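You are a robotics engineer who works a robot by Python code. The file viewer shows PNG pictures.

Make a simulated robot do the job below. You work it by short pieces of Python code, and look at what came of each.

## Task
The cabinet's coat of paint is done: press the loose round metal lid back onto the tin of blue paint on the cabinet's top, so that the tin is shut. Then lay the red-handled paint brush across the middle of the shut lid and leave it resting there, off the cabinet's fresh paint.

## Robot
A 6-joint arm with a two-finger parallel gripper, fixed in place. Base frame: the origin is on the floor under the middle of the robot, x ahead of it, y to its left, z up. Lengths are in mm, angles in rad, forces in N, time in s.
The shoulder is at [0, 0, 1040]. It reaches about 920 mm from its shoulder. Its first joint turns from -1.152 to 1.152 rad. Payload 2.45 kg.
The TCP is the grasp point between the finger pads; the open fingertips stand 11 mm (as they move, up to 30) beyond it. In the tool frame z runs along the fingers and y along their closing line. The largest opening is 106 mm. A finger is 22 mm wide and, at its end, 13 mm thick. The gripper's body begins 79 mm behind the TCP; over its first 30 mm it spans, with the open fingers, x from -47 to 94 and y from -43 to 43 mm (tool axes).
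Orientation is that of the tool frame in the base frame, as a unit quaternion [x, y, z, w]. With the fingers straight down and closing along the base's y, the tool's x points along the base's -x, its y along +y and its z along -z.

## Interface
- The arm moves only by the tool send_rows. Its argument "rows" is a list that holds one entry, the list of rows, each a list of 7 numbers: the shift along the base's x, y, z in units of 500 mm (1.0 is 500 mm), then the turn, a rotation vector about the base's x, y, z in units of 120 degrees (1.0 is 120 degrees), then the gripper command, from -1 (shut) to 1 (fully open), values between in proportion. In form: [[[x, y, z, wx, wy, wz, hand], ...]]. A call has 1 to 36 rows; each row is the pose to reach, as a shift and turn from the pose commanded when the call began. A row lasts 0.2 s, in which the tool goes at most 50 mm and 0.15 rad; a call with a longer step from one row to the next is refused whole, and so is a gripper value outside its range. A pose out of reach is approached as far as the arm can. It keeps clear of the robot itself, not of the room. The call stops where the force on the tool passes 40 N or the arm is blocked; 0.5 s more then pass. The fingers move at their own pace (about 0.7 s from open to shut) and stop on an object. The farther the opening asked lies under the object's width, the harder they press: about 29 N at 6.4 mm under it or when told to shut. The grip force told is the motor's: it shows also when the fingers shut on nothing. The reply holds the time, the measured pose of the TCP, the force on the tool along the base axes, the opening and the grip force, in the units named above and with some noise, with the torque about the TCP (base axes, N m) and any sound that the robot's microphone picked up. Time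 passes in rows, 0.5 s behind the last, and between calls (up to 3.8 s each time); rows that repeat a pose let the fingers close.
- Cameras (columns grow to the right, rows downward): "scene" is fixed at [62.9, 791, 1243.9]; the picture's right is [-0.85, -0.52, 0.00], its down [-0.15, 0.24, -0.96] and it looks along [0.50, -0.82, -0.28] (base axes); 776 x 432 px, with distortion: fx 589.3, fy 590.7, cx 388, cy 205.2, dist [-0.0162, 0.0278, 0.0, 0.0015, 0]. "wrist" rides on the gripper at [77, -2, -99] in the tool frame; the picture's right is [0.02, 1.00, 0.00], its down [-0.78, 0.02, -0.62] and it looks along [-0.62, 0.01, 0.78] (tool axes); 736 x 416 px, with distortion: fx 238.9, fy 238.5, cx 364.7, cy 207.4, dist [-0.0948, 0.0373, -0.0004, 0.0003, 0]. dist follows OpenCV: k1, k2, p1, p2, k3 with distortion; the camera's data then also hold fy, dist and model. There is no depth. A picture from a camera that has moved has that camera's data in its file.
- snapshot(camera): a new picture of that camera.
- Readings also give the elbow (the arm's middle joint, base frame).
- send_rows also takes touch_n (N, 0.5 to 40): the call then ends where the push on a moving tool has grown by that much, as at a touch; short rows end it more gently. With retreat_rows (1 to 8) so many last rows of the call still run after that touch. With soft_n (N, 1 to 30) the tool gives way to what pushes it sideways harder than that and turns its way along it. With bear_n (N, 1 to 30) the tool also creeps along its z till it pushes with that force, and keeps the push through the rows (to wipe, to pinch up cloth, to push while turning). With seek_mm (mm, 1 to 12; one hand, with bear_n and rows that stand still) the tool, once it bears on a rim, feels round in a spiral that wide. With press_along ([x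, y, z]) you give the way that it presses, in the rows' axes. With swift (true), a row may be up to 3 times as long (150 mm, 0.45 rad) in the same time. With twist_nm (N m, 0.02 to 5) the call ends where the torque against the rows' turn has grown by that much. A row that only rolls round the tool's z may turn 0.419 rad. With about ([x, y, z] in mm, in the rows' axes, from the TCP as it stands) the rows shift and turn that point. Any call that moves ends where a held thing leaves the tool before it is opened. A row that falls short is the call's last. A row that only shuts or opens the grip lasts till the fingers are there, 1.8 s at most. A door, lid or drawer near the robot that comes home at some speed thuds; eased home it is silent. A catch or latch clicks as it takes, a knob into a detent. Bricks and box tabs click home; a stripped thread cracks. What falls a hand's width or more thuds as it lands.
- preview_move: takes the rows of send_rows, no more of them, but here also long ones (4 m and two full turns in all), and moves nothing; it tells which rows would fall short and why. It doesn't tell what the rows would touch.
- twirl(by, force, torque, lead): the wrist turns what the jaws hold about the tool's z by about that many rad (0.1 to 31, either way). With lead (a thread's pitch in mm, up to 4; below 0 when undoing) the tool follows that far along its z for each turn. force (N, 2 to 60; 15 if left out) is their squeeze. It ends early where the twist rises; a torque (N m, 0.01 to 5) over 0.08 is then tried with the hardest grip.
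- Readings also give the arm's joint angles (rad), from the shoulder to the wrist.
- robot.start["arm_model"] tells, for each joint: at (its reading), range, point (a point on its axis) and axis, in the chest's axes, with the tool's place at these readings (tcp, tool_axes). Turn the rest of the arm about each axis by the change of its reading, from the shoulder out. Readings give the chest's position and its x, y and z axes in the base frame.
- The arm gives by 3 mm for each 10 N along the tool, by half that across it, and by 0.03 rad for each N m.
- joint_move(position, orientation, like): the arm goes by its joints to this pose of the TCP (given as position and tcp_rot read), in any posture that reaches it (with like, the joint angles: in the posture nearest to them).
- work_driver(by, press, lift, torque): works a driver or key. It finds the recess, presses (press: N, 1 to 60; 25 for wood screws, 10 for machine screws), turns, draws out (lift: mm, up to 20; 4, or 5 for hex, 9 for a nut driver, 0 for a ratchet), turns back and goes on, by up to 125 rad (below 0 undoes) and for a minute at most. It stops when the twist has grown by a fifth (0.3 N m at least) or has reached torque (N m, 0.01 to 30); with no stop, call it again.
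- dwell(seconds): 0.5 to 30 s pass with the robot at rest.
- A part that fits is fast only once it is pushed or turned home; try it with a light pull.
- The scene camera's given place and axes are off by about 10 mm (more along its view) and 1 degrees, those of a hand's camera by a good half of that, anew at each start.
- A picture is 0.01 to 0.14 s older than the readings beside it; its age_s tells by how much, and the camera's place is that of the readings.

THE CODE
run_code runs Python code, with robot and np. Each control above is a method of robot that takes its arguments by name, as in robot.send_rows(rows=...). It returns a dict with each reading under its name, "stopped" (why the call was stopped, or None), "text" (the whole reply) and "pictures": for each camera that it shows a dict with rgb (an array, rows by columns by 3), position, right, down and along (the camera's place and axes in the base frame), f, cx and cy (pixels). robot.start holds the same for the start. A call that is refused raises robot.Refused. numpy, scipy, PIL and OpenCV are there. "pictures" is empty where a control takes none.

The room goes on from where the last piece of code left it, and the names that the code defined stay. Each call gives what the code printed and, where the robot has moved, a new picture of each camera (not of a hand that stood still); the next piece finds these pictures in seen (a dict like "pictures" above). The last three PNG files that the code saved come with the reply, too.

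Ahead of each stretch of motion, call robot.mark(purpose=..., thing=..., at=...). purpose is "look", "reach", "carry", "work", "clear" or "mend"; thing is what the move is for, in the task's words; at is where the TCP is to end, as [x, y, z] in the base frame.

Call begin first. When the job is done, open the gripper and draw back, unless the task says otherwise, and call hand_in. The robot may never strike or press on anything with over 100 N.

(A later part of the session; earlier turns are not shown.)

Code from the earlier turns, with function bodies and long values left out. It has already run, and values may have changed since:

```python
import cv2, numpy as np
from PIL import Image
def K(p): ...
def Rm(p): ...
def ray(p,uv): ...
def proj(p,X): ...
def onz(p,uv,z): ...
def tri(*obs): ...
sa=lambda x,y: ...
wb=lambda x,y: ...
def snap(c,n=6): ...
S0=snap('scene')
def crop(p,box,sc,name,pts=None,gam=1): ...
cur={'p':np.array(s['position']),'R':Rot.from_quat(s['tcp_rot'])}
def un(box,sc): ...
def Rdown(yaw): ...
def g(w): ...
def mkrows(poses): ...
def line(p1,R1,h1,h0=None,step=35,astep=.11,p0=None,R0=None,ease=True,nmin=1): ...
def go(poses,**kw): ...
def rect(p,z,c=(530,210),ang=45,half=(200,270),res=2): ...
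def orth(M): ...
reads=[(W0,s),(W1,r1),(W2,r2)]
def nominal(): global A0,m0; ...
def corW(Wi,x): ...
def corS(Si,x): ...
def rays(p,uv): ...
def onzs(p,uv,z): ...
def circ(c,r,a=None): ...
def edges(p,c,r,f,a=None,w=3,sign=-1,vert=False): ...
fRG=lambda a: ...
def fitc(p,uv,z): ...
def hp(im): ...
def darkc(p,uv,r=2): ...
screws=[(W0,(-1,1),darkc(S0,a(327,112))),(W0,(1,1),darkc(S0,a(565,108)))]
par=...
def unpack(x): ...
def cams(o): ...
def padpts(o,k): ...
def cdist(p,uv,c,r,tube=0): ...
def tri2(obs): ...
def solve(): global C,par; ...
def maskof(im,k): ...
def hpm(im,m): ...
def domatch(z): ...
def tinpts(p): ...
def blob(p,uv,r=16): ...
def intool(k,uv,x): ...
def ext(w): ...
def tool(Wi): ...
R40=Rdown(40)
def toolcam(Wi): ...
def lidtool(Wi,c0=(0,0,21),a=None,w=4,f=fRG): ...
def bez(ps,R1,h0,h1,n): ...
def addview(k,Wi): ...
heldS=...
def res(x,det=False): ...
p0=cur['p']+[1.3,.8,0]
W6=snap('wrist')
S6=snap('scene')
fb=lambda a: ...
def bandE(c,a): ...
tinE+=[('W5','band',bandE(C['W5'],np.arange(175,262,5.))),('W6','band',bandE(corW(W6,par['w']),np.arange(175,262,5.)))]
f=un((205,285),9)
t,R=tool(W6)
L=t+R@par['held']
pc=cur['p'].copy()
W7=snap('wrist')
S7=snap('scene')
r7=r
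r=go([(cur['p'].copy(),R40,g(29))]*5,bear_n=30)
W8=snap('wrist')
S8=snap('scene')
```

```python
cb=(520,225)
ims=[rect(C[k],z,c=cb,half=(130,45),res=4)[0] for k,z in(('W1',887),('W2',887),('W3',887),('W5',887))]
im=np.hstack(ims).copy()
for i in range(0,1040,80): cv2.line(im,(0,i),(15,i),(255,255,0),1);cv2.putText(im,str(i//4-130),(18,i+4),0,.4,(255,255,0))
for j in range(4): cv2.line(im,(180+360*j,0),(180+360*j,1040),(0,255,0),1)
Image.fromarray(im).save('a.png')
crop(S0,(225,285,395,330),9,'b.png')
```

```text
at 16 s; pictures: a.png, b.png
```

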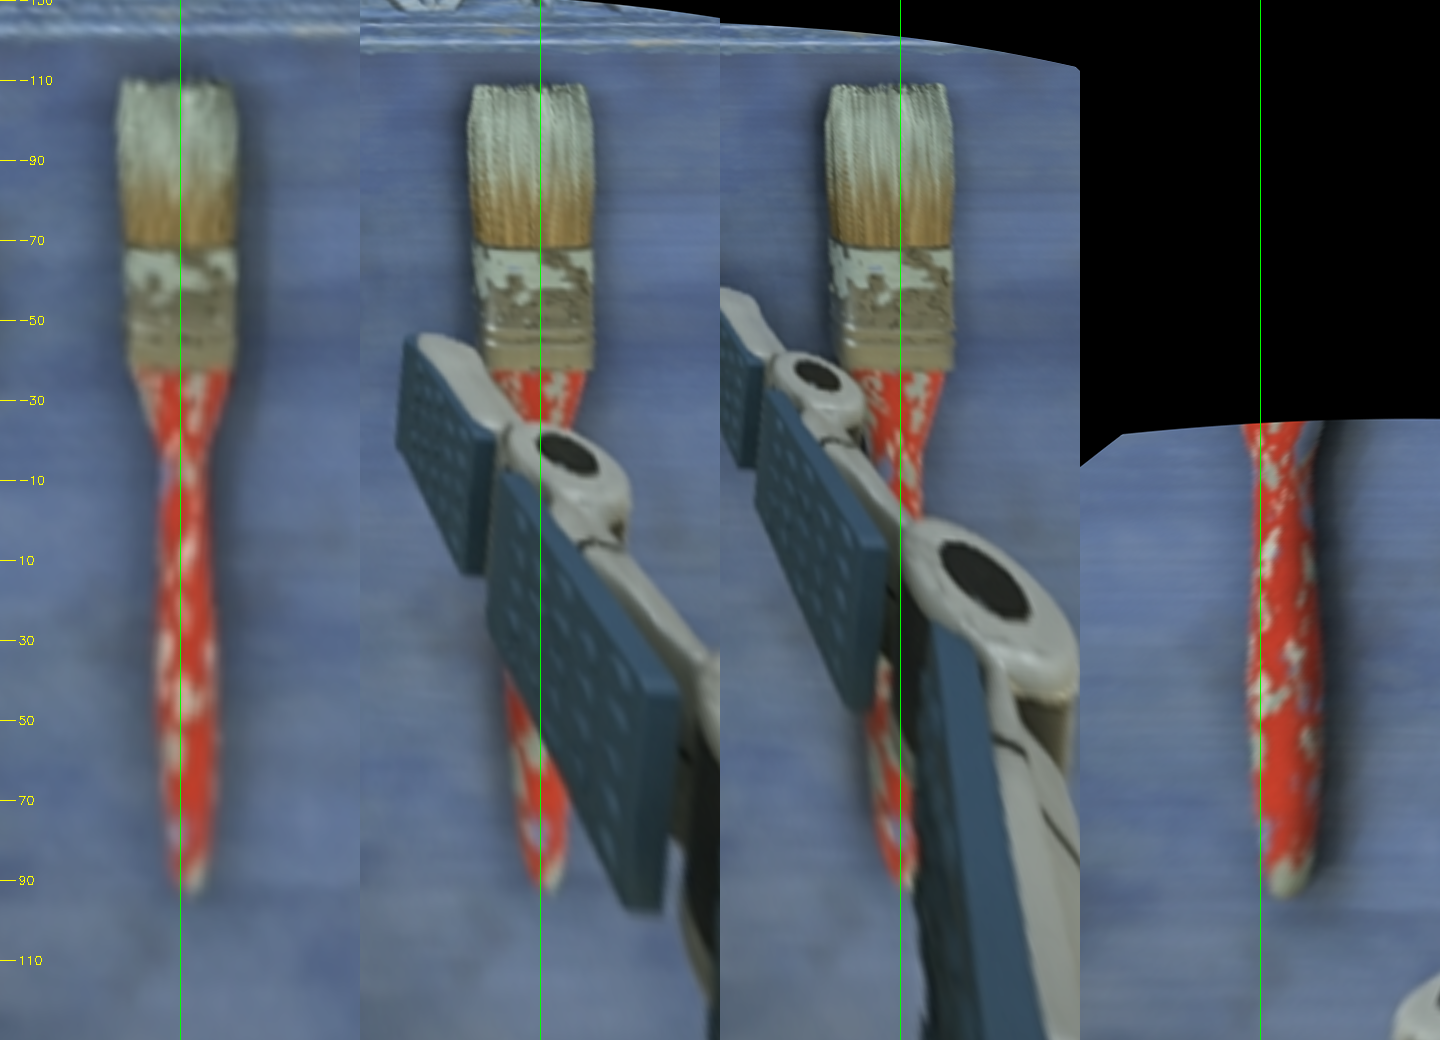

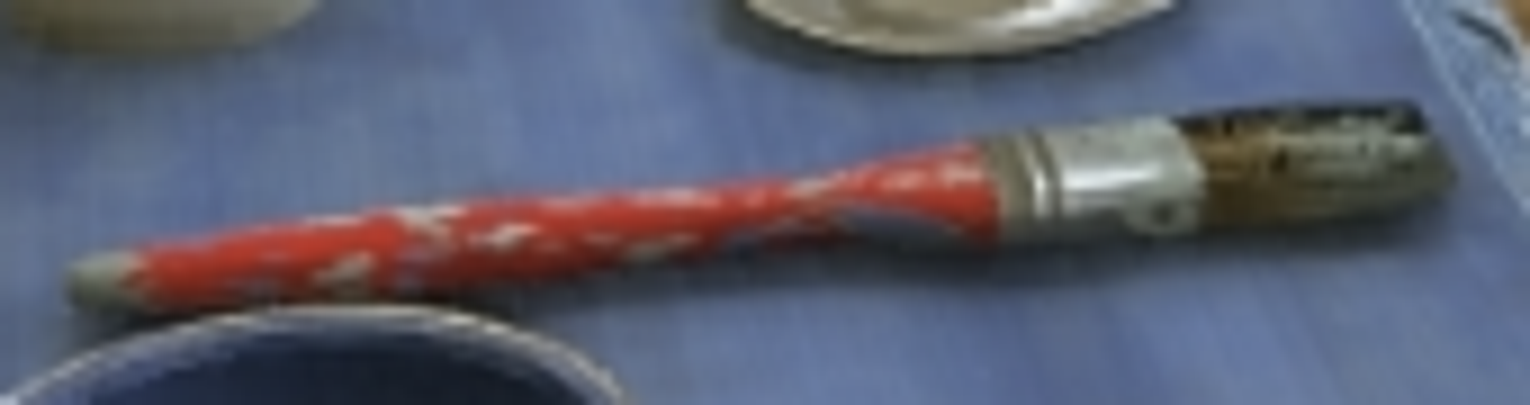

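```python
e1=np.array([1,1,0])/2**.5;e2=np.array([-1,1,0])/2**.5
T=np.array([*par['tin'][:2],0])
print('wall from tin',[(onz(C['W5'],uv,z)-T)@e1 for uv,z in(((450,91),0),((450,99),100))],'back edge',(onz(C['W5'],(150,227),865)-T)@e1)
cur['p']=np.array([p0[0],p0[1],965.0]);Rb=Rdown(45.7)
robot.mark(purpose='reach',thing='red-handled paint brush',at=[487.5,192.5,910])
up=cur['p']+[0,0,14];keep=cur['p'].copy();cur['p']=up
ps=[(up,R40,g(29))]+bez([(444,396,1025),(482,210,1005),(487.5,192.5,938)],Rb,g(29),g(50),10)
cur['p']=keep
r=go(ps)
W9=snap('wrist');S9=snap('scene');r9=r;print(tool(W9)[0])
c9=corW(W9,par['w'])
im=rect(c9,885,c=(487.5,192.5),half=(90,60),res=5)[0].copy();cv2.line(im,(300,0),(300,900),(0,255,0),1);cv2.line(im,(0,450),(600,450),(0,255,0),1);Image.fromarray(im).save('a.png')
crop(S9,(205,295,315,425),9,'b.png')
```

```text
wall from tin [np.float64(175.8918561935336), np.float64(183.40820780142366)] back edge 116.95114509158958
t: 18.3
position: [488.2, 190.2, 936.3]
tcp_rot: [-0.389, 0.921, 0.002, 0.002]
force: [-0.2, 0.5, 0.0]
wrist_torque: [0.03, -0.04, 0.02]
grip_width: 50.5
grip_force: 0.1
joint angles: [-0.372, 0.579, 0.0, 2.073, 0.003, 1.567, -0.428]
elbow: [158.8, 62.5, 1298.8]
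joints allow a turn about the tool's z of: [3.316, -2.443]
chest position: [0.0, -0.6, 1041.1]
chest axes: [[1.0, 0.0, 0.0], [0.0, 1.0, 0.0], [0.0, 0.0, 1.0]]
[488.56196758 191.80538853 935.82022109]
at 18 s; pictures: scene, wrist, a.png, b.png
```

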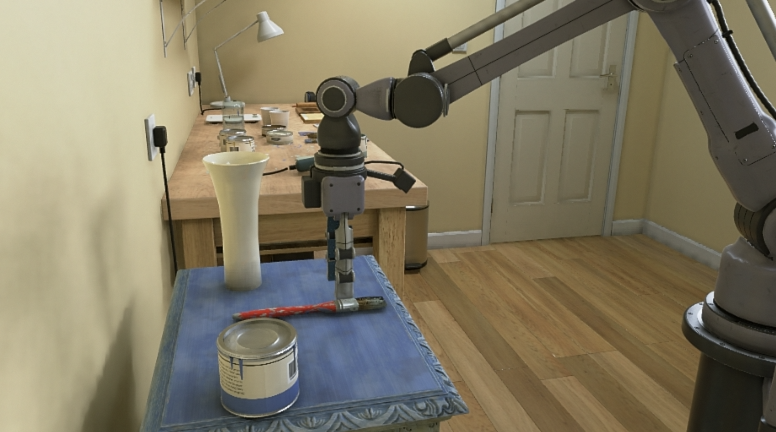

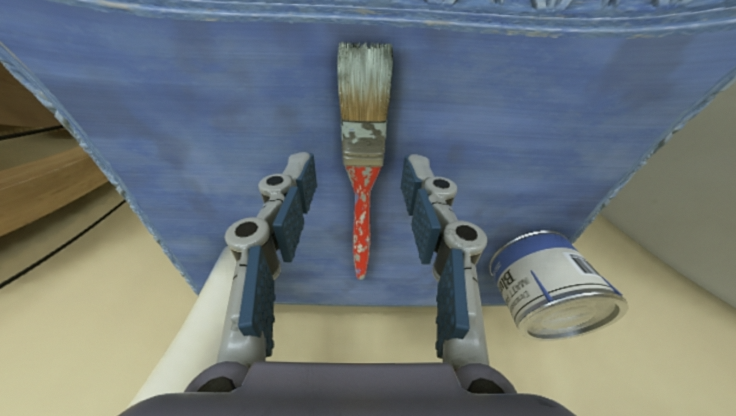

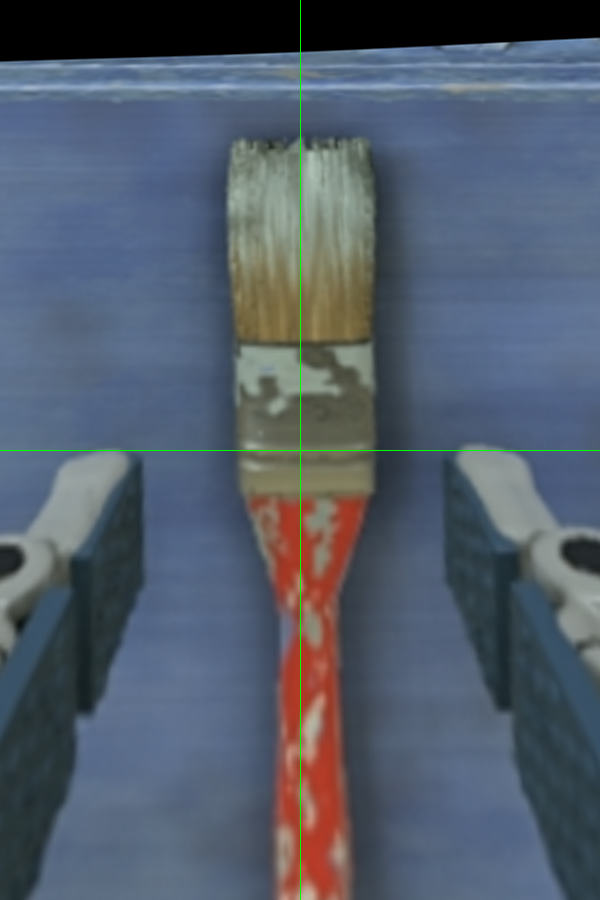

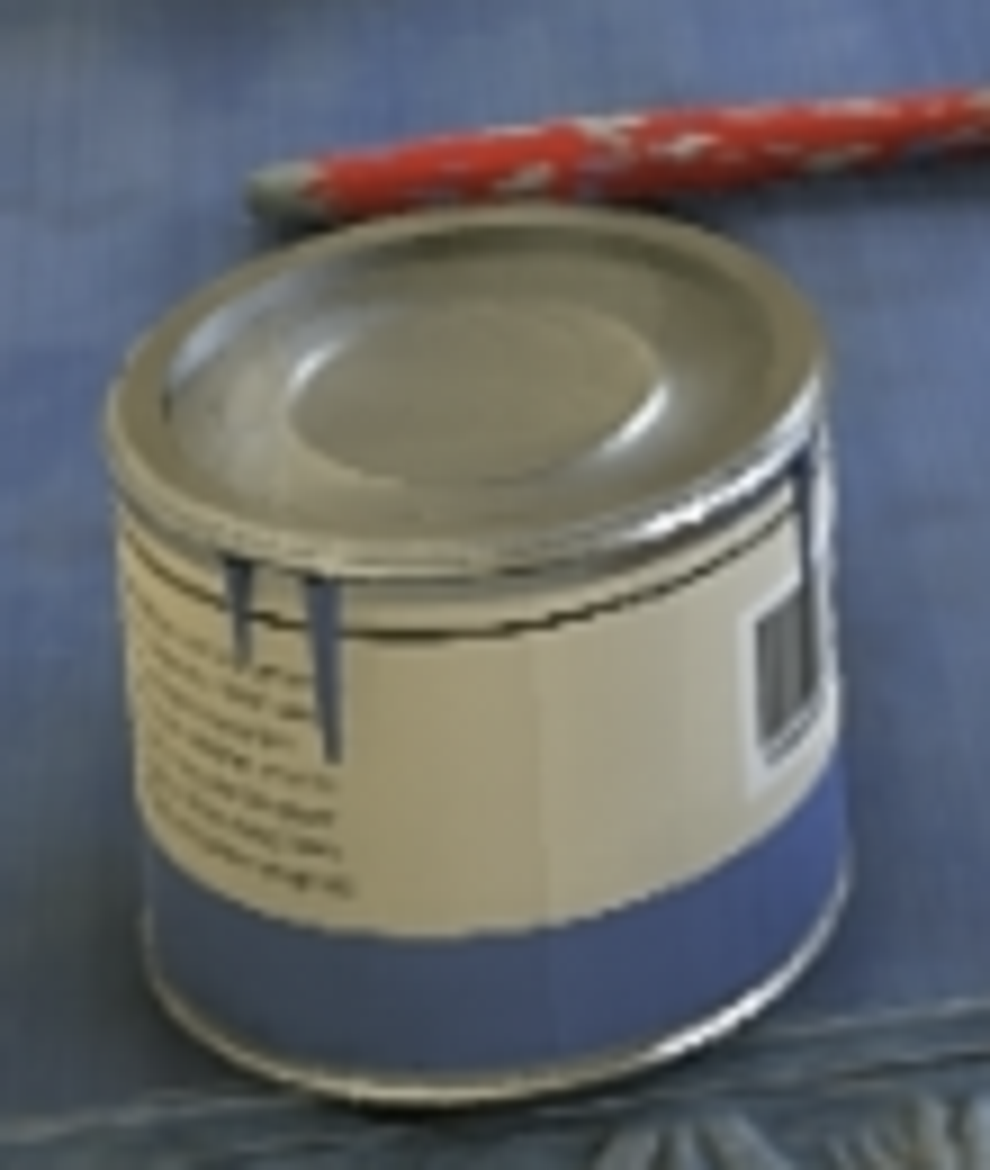

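```python
cur['p']=np.array([488.6,191.3,936.0])
pg=cur['p']+[-2.0,1.6,-26.5]
r=go(line(pg,Rb,g(40),h0=g(50),step=9)+[(pg,Rb,g(21)),(pg,Rb,g(21))])
W10=snap('wrist');S10=snap('scene');r10=r;print(tool(W10)[0])
crop(W10,(260,0,460,320),4,'a.png')
crop(S10,(225,245,395,330),8,'b.png')
```

```text
t: 20.3
position: [486.1, 193.0, 909.8]
tcp_rot: [-0.389, 0.921, 0.002, 0.002]
force: [0.2, -0.6, -0.3]
mean force: [0.0, 0.21, 0.14]
wrist_torque: [0.01, 0.0, 0.01]
grip_width: 27.8
grip_force: 28.1
joint angles: [-0.377, 0.62, 0.0, 2.155, 0.003, 1.566, -0.422]
elbow: [169.9, 65.1, 1293.8]
joints allow a turn about the tool's z of: [3.316, -2.443]
chest position: [0.0, -0.6, 1041.1]
chest axes: [[1.0, 0.0, 0.0], [0.0, 1.0, 0.0], [0.0, 0.0, 1.0]]
[485.86837378 193.55810833 909.0890477 ]
at 20 s; pictures: scene, wrist, a.png, b.png
```

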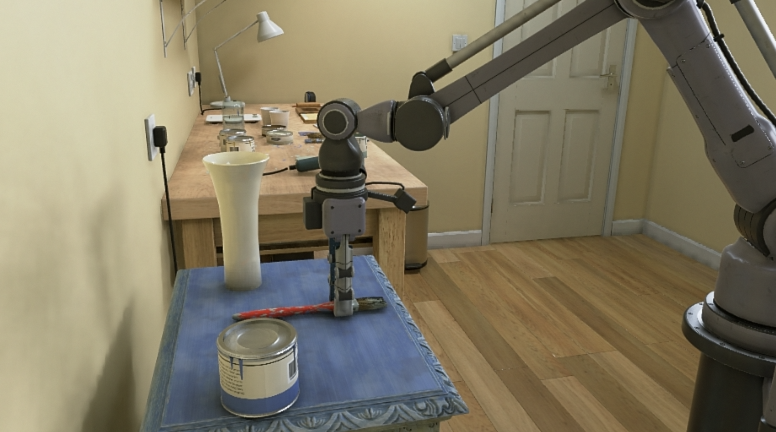

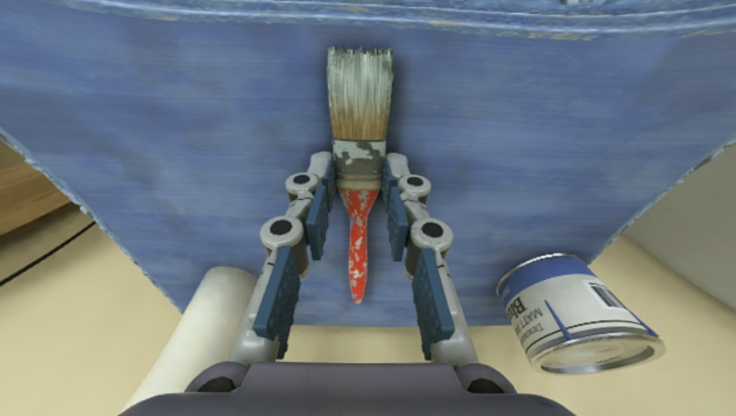

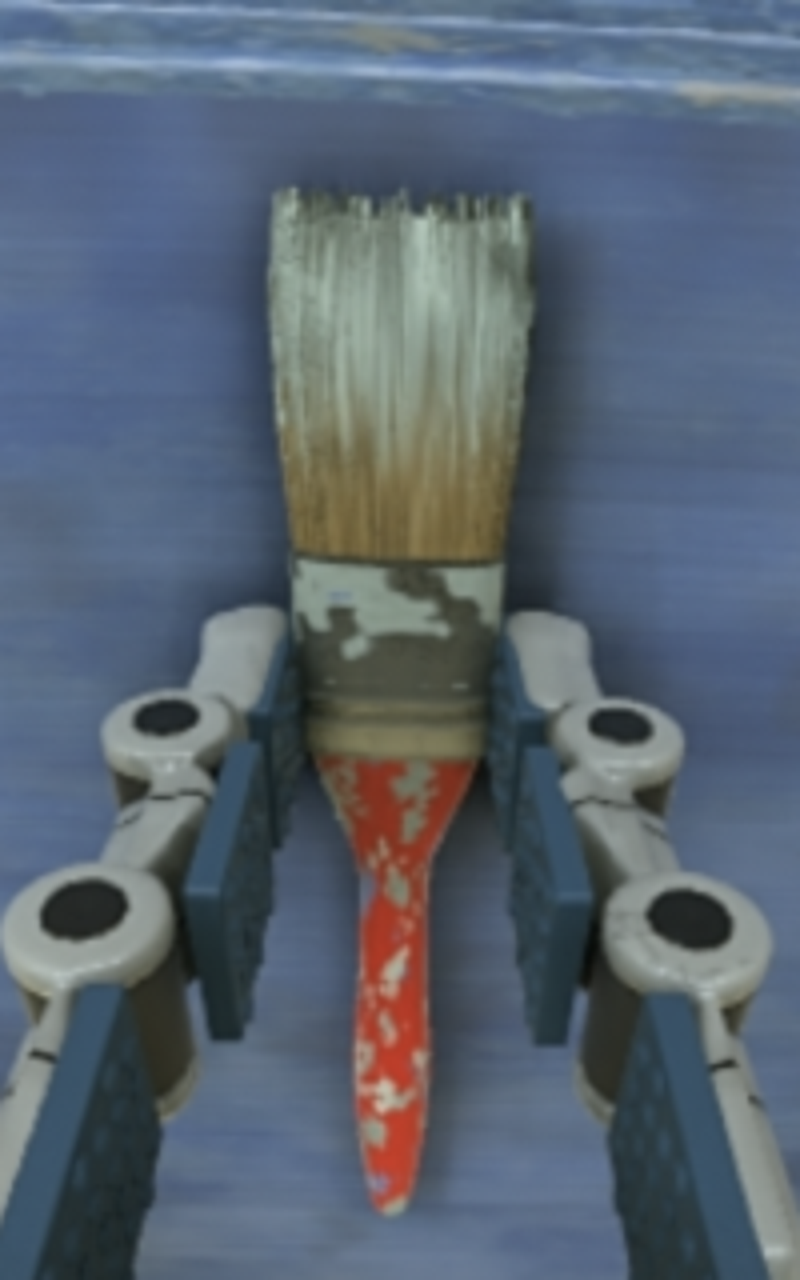

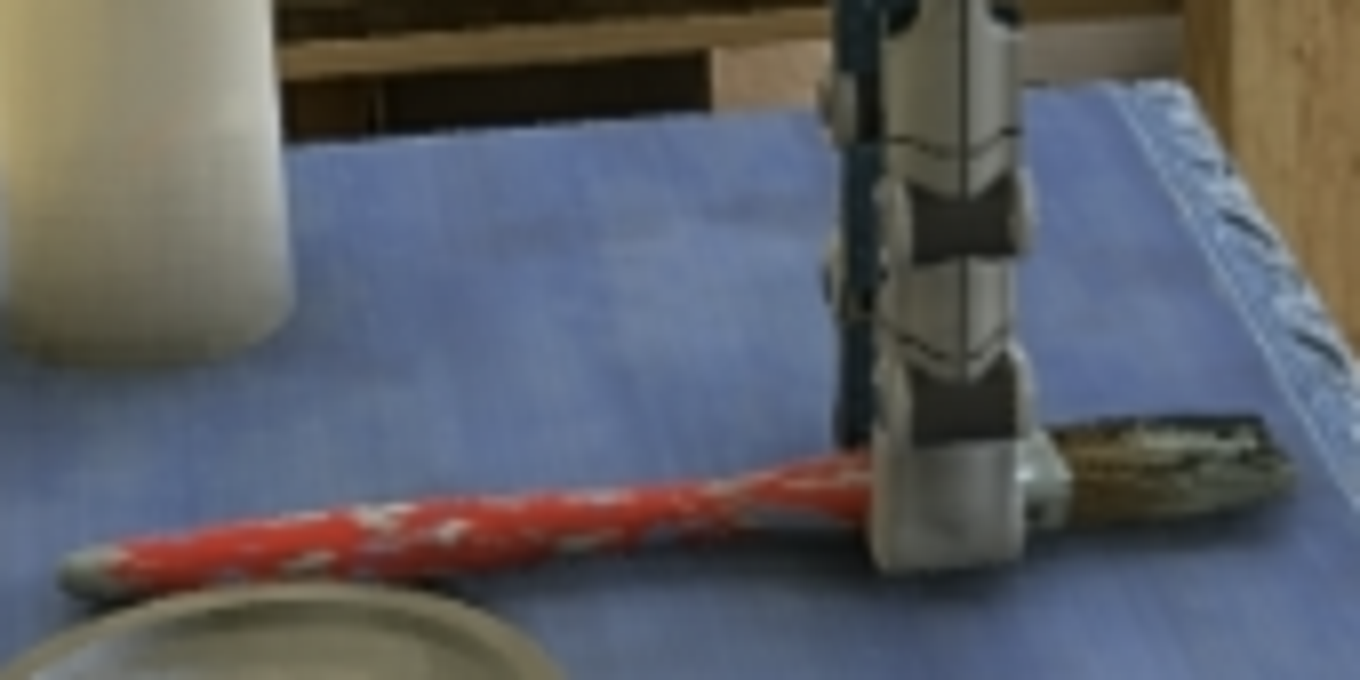

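```python
robot.mark(purpose='carry',thing='red-handled paint brush',at=[426,380,976])
r=go(bez([pg+[0,0,100],(438,340,1018),(426,380.2,990)],Rb,g(21),g(21),12))
W11=snap('wrist');S11=snap('scene');r11=r;print(tool(W11)[0])
q=toolcam(W11)
crop(W11,(260,0,460,320),4,'a.png')
crop(S11,(120,265,360,425),6,'b.png')
```

```text
t: 23.0
position: [424.3, 380.5, 990.3]
tcp_rot: [-0.389, 0.921, 0.001, 0.003]
force: [-0.4, -0.2, -0.3]
wrist_torque: [-0.01, -0.01, -0.02]
grip_width: 27.8
grip_force: 28.1
joint angles: [-0.73, 0.656, 0.0, 1.82, 0.002, 1.566, -0.07]
elbow: [143.3, 127.4, 1286.5]
joints allow a turn about the tool's z of: [2.967, -2.793]
chest position: [0.0, -0.6, 1041.1]
chest axes: [[1.0, 0.0, 0.0], [0.0, 1.0, 0.0], [0.0, 0.0, 1.0]]
[425.51700612 380.51849958 990.12646873]
at 23 s; pictures: scene, wrist, a.png, b.png
```

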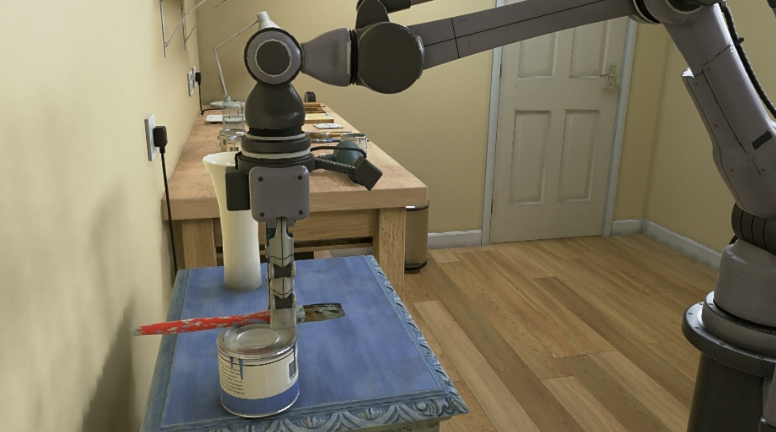

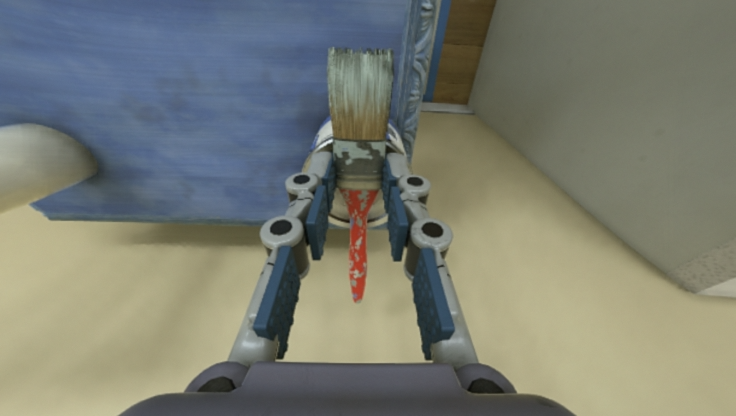

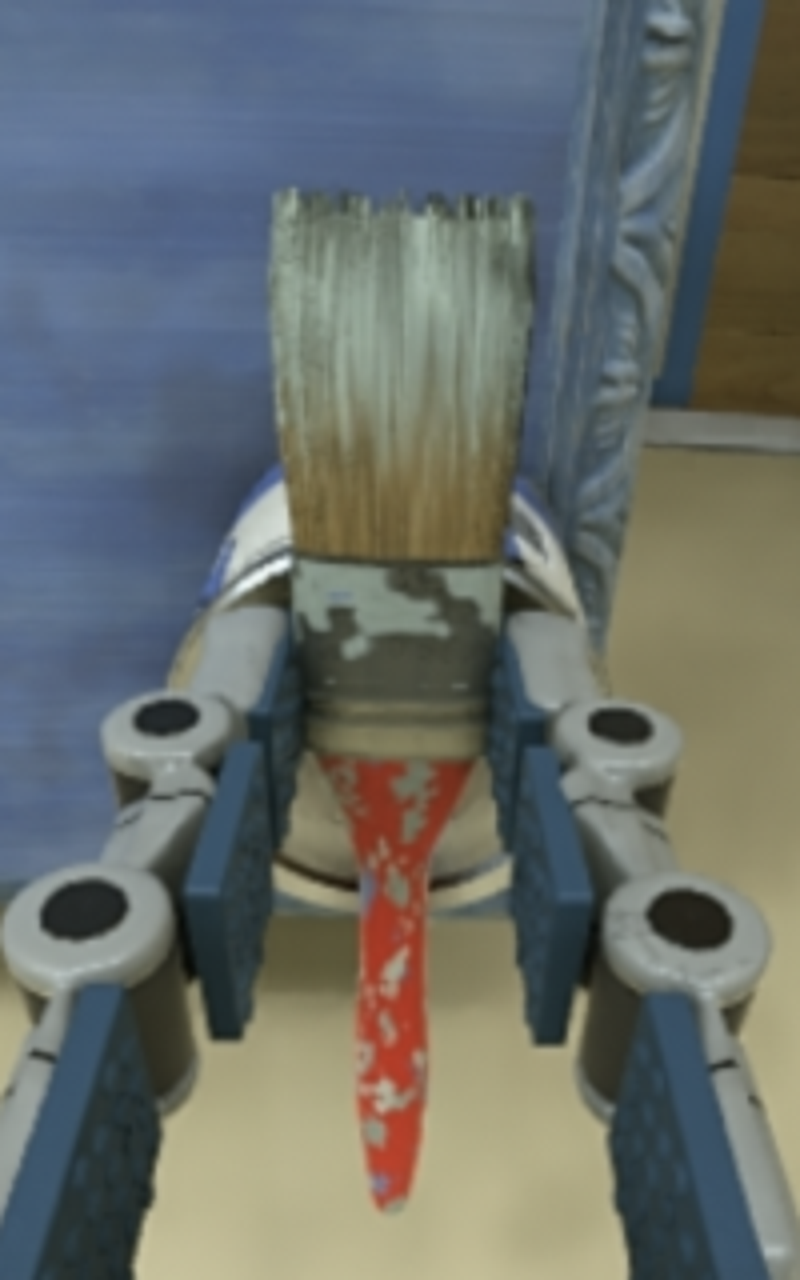

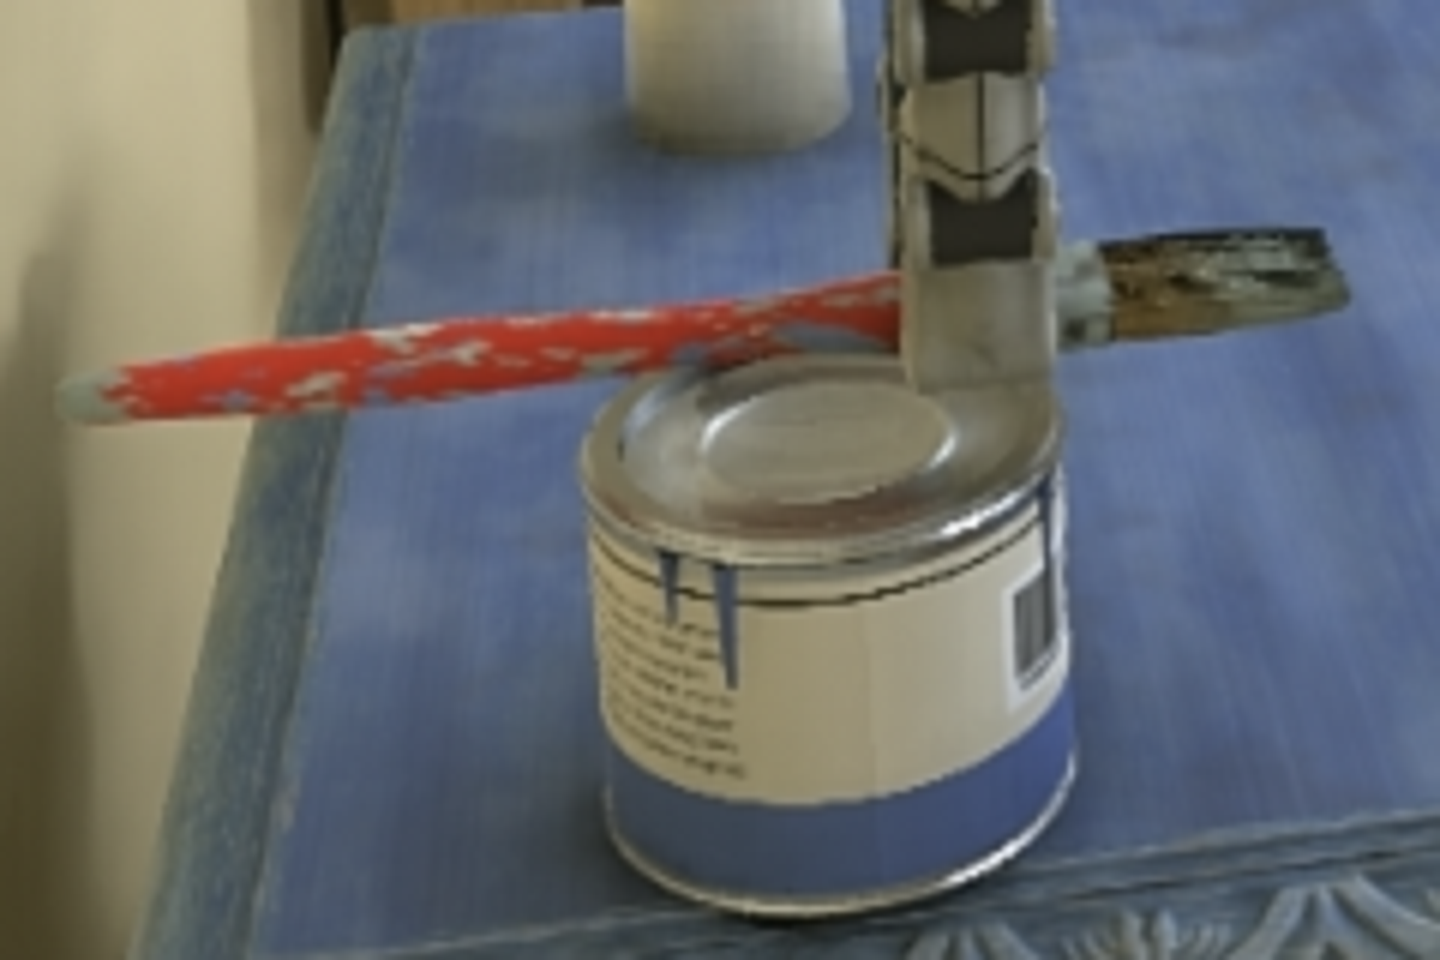

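```python
p1=cur['p']+[.7,-.7,0]
r=go([(p1-[0,0,d],Rb,g(21)) for d in(4,8,10.5,12,13,14,15,16,17,18)],touch_n=2.5)
W12=snap('wrist');S12=snap('scene');r12=r;print(tool(W12)[0])
crop(W12,(260,0,460,320),4,'a.png')
crop(S12,(120,265,360,425),6,'b.png')
```

```text
t: 25.1
position: [425.9, 379.4, 976.7]
tcp_rot: [-0.389, 0.921, 0.002, 0.002]
force: [-0.6, 0.0, 0.2]
wrist_torque: [-0.02, -0.02, -0.02]
grip_width: 27.8
grip_force: 28.0
joint angles: [-0.728, 0.667, 0.0, 1.861, 0.002, 1.566, -0.072]
elbow: [144.8, 125.4, 1287.5]
joints allow a turn about the tool's z of: [2.967, -2.793]
chest position: [0.0, -0.6, 1041.1]
chest axes: [[1.0, 0.0, 0.0], [0.0, 1.0, 0.0], [0.0, 0.0, 1.0]]
stopped in row 8: the force on the tool changed by as much as was asked; the commanded pose now lies on the row's line, as far along as the tool got
[425.35596585 378.0518737  977.81686446]
at 25 s; pictures: scene, wrist, a.png, b.png
```

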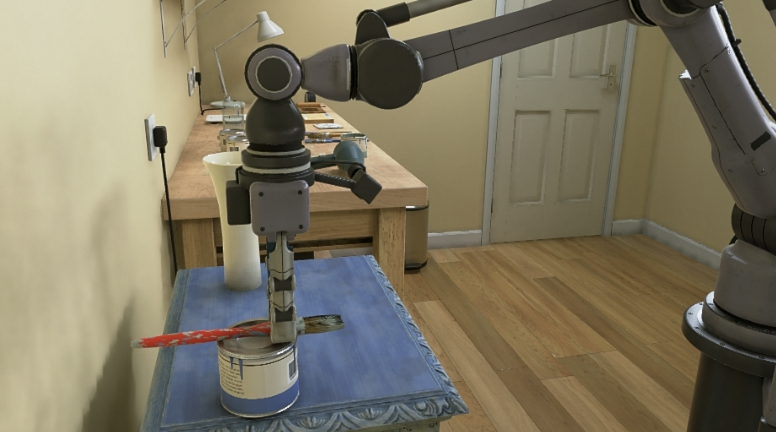

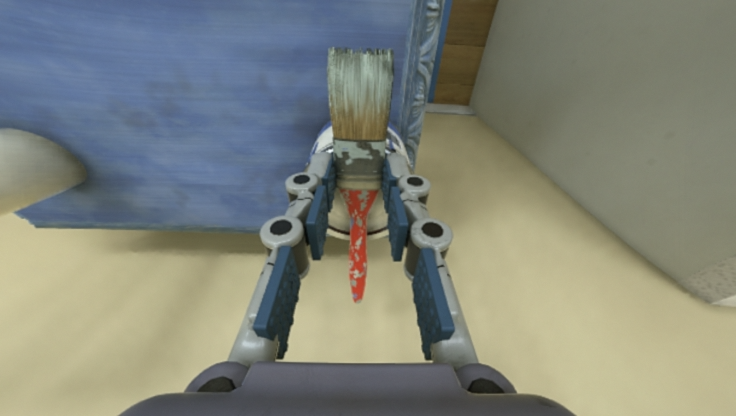

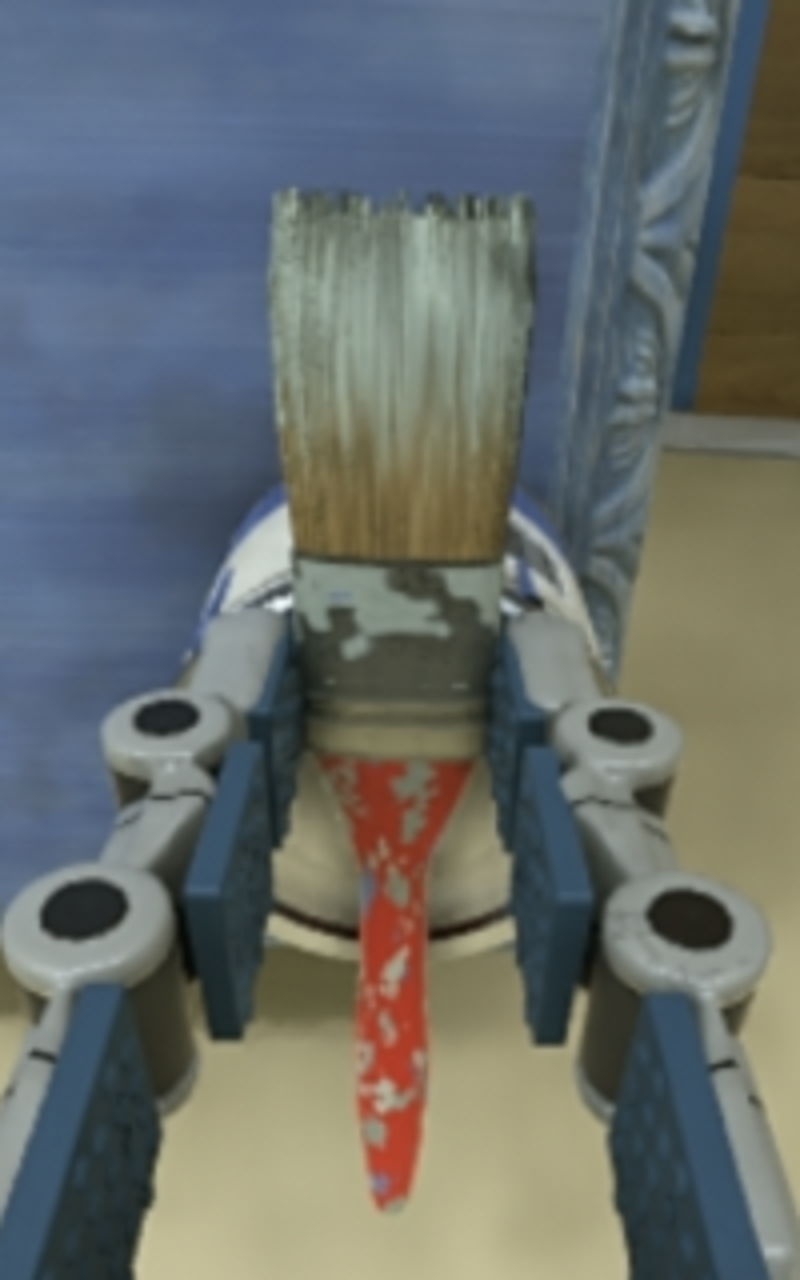

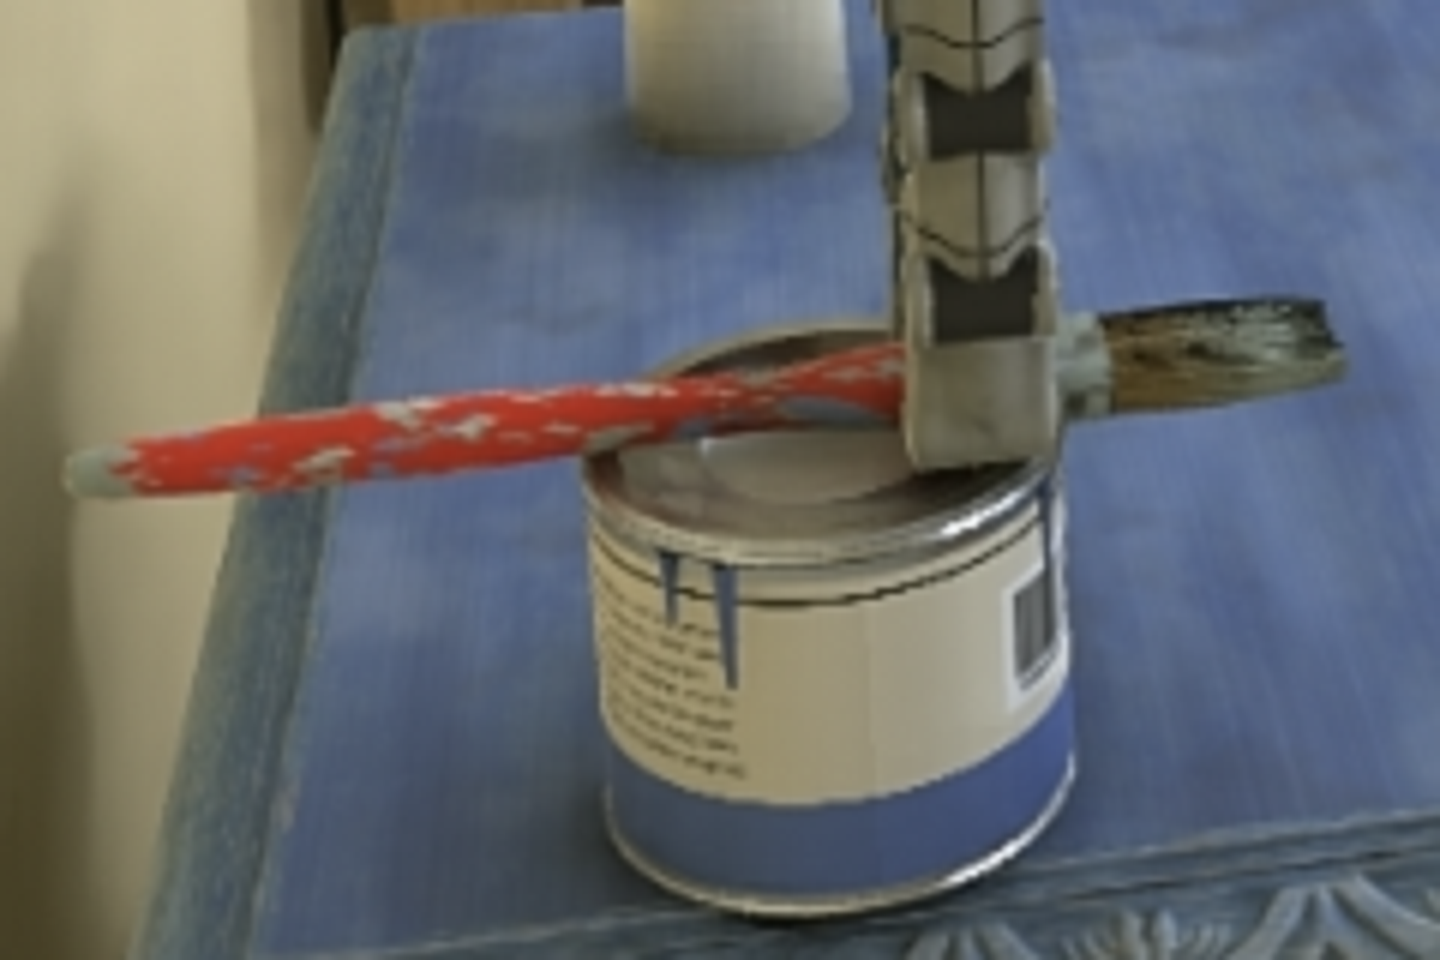

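```python
pc=cur['p'].copy();end=np.array([385,335,1075.])
robot.mark(purpose='clear',thing='red-handled paint brush',at=list(end))
r=go([(pc,Rb,g(32)),(pc,Rb,g(48))]+bez([pc+[0,0,65],end],Rb,g(52),1,6))
W13=snap('wrist');S13=snap('scene')
c13=corW(W13,par['w'])
crop(S13,(120,265,360,425),6,'b.png',[tinpts(C['S0'])[2]])
crop(W13,(280,100,440,290),6,'a.png',[proj(c13,[T[0],T[1],951])])
d=np.abs(S13['rgb'].astype(int)-S0['rgb']).max(2);Image.fromarray(np.clip(d*4,0,255).astype('u1')).save('c.png')
```

```text
t: 27.8
position: [384.2, 334.0, 1074.3]
tcp_rot: [-0.39, 0.921, 0.002, -0.001]
force: [0.4, 0.3, 0.2]
wrist_torque: [0.0, 0.0, -0.02]
grip_width: 105.9
grip_force: 0.2
joint angles: [-0.716, 0.405, 0.0, 1.66, 0.003, 1.571, -0.084]
elbow: [92.0, 77.4, 1326.7]
joints allow a turn about the tool's z of: [2.967, -2.793]
chest position: [0.0, -0.6, 1041.1]
chest axes: [[1.0, 0.0, 0.0], [0.0, 1.0, 0.0], [0.0, 0.0, 1.0]]
at 28 s; pictures: scene, wrist, b.png, a.png, c.png
```

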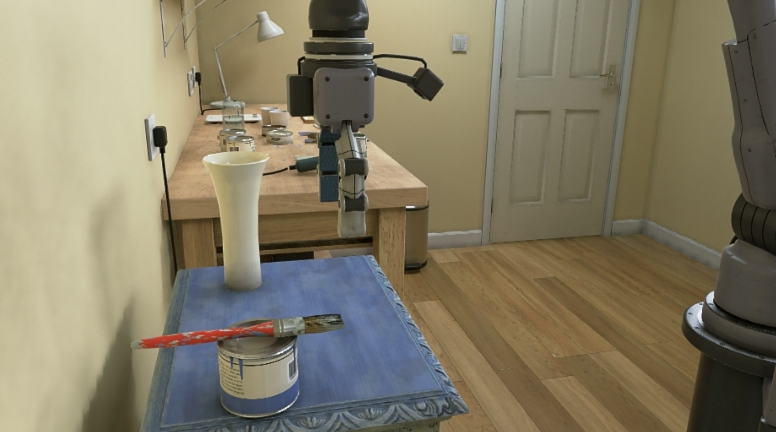

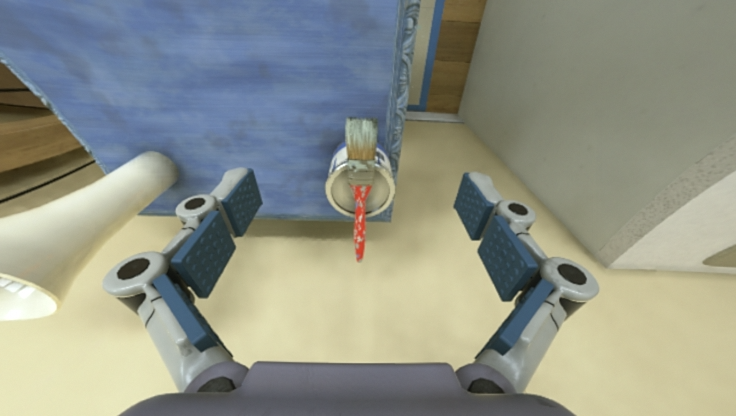

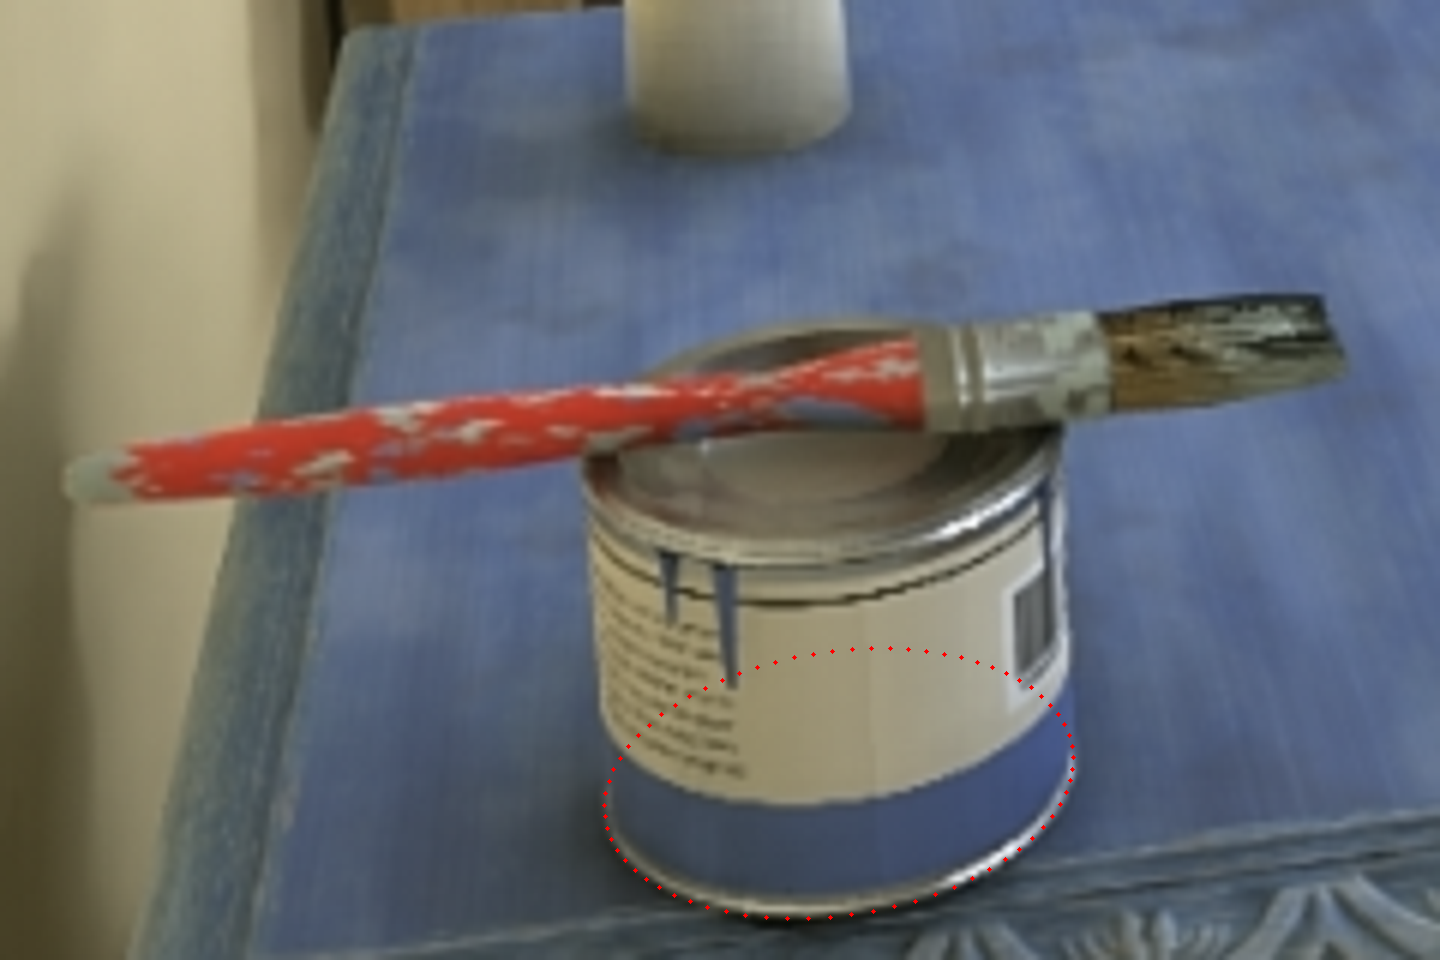

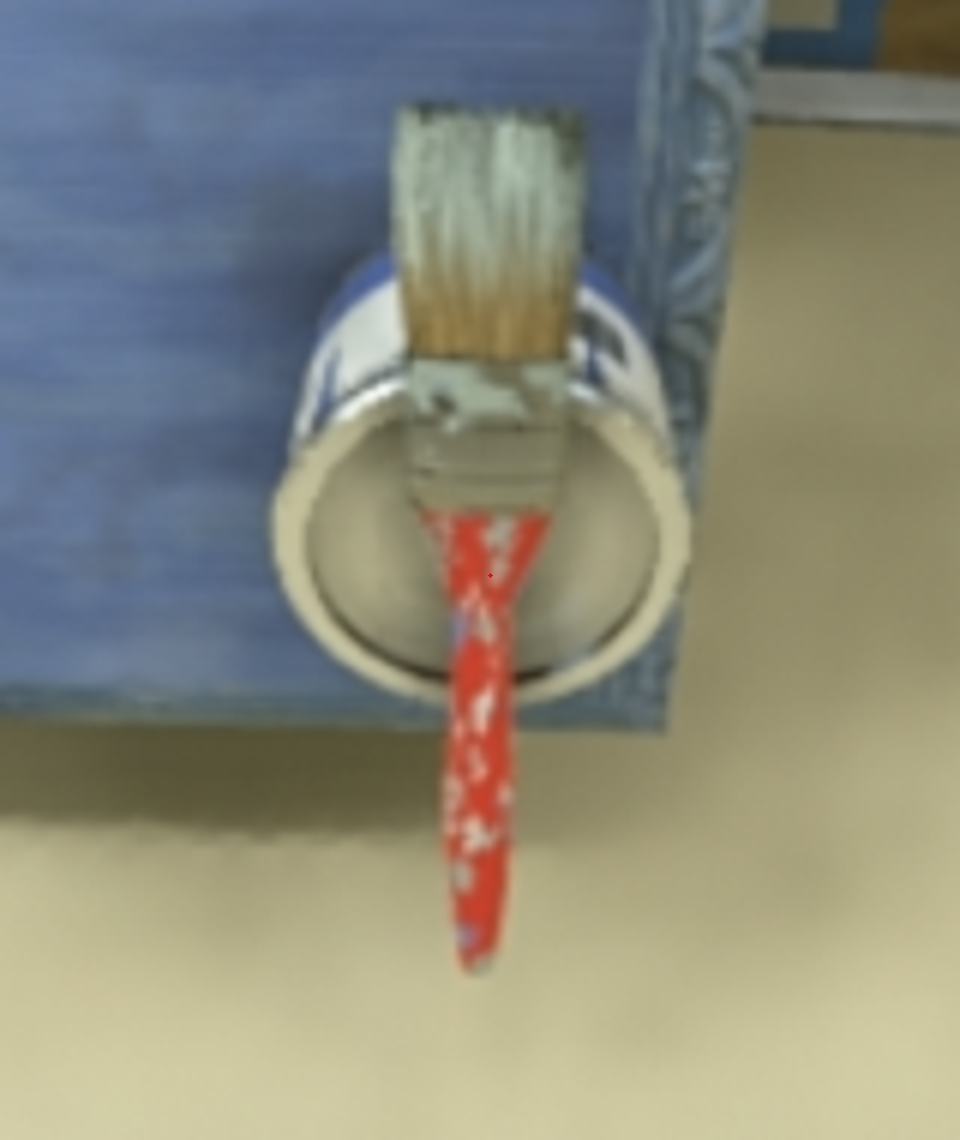

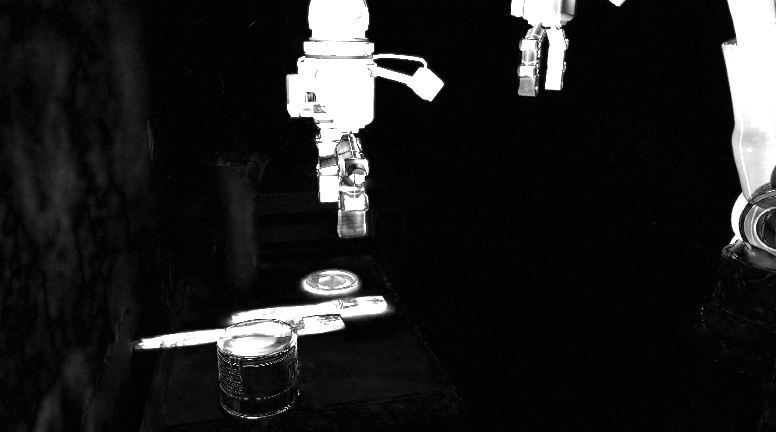

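Request:
hand_in()

```text
Handed in.
```

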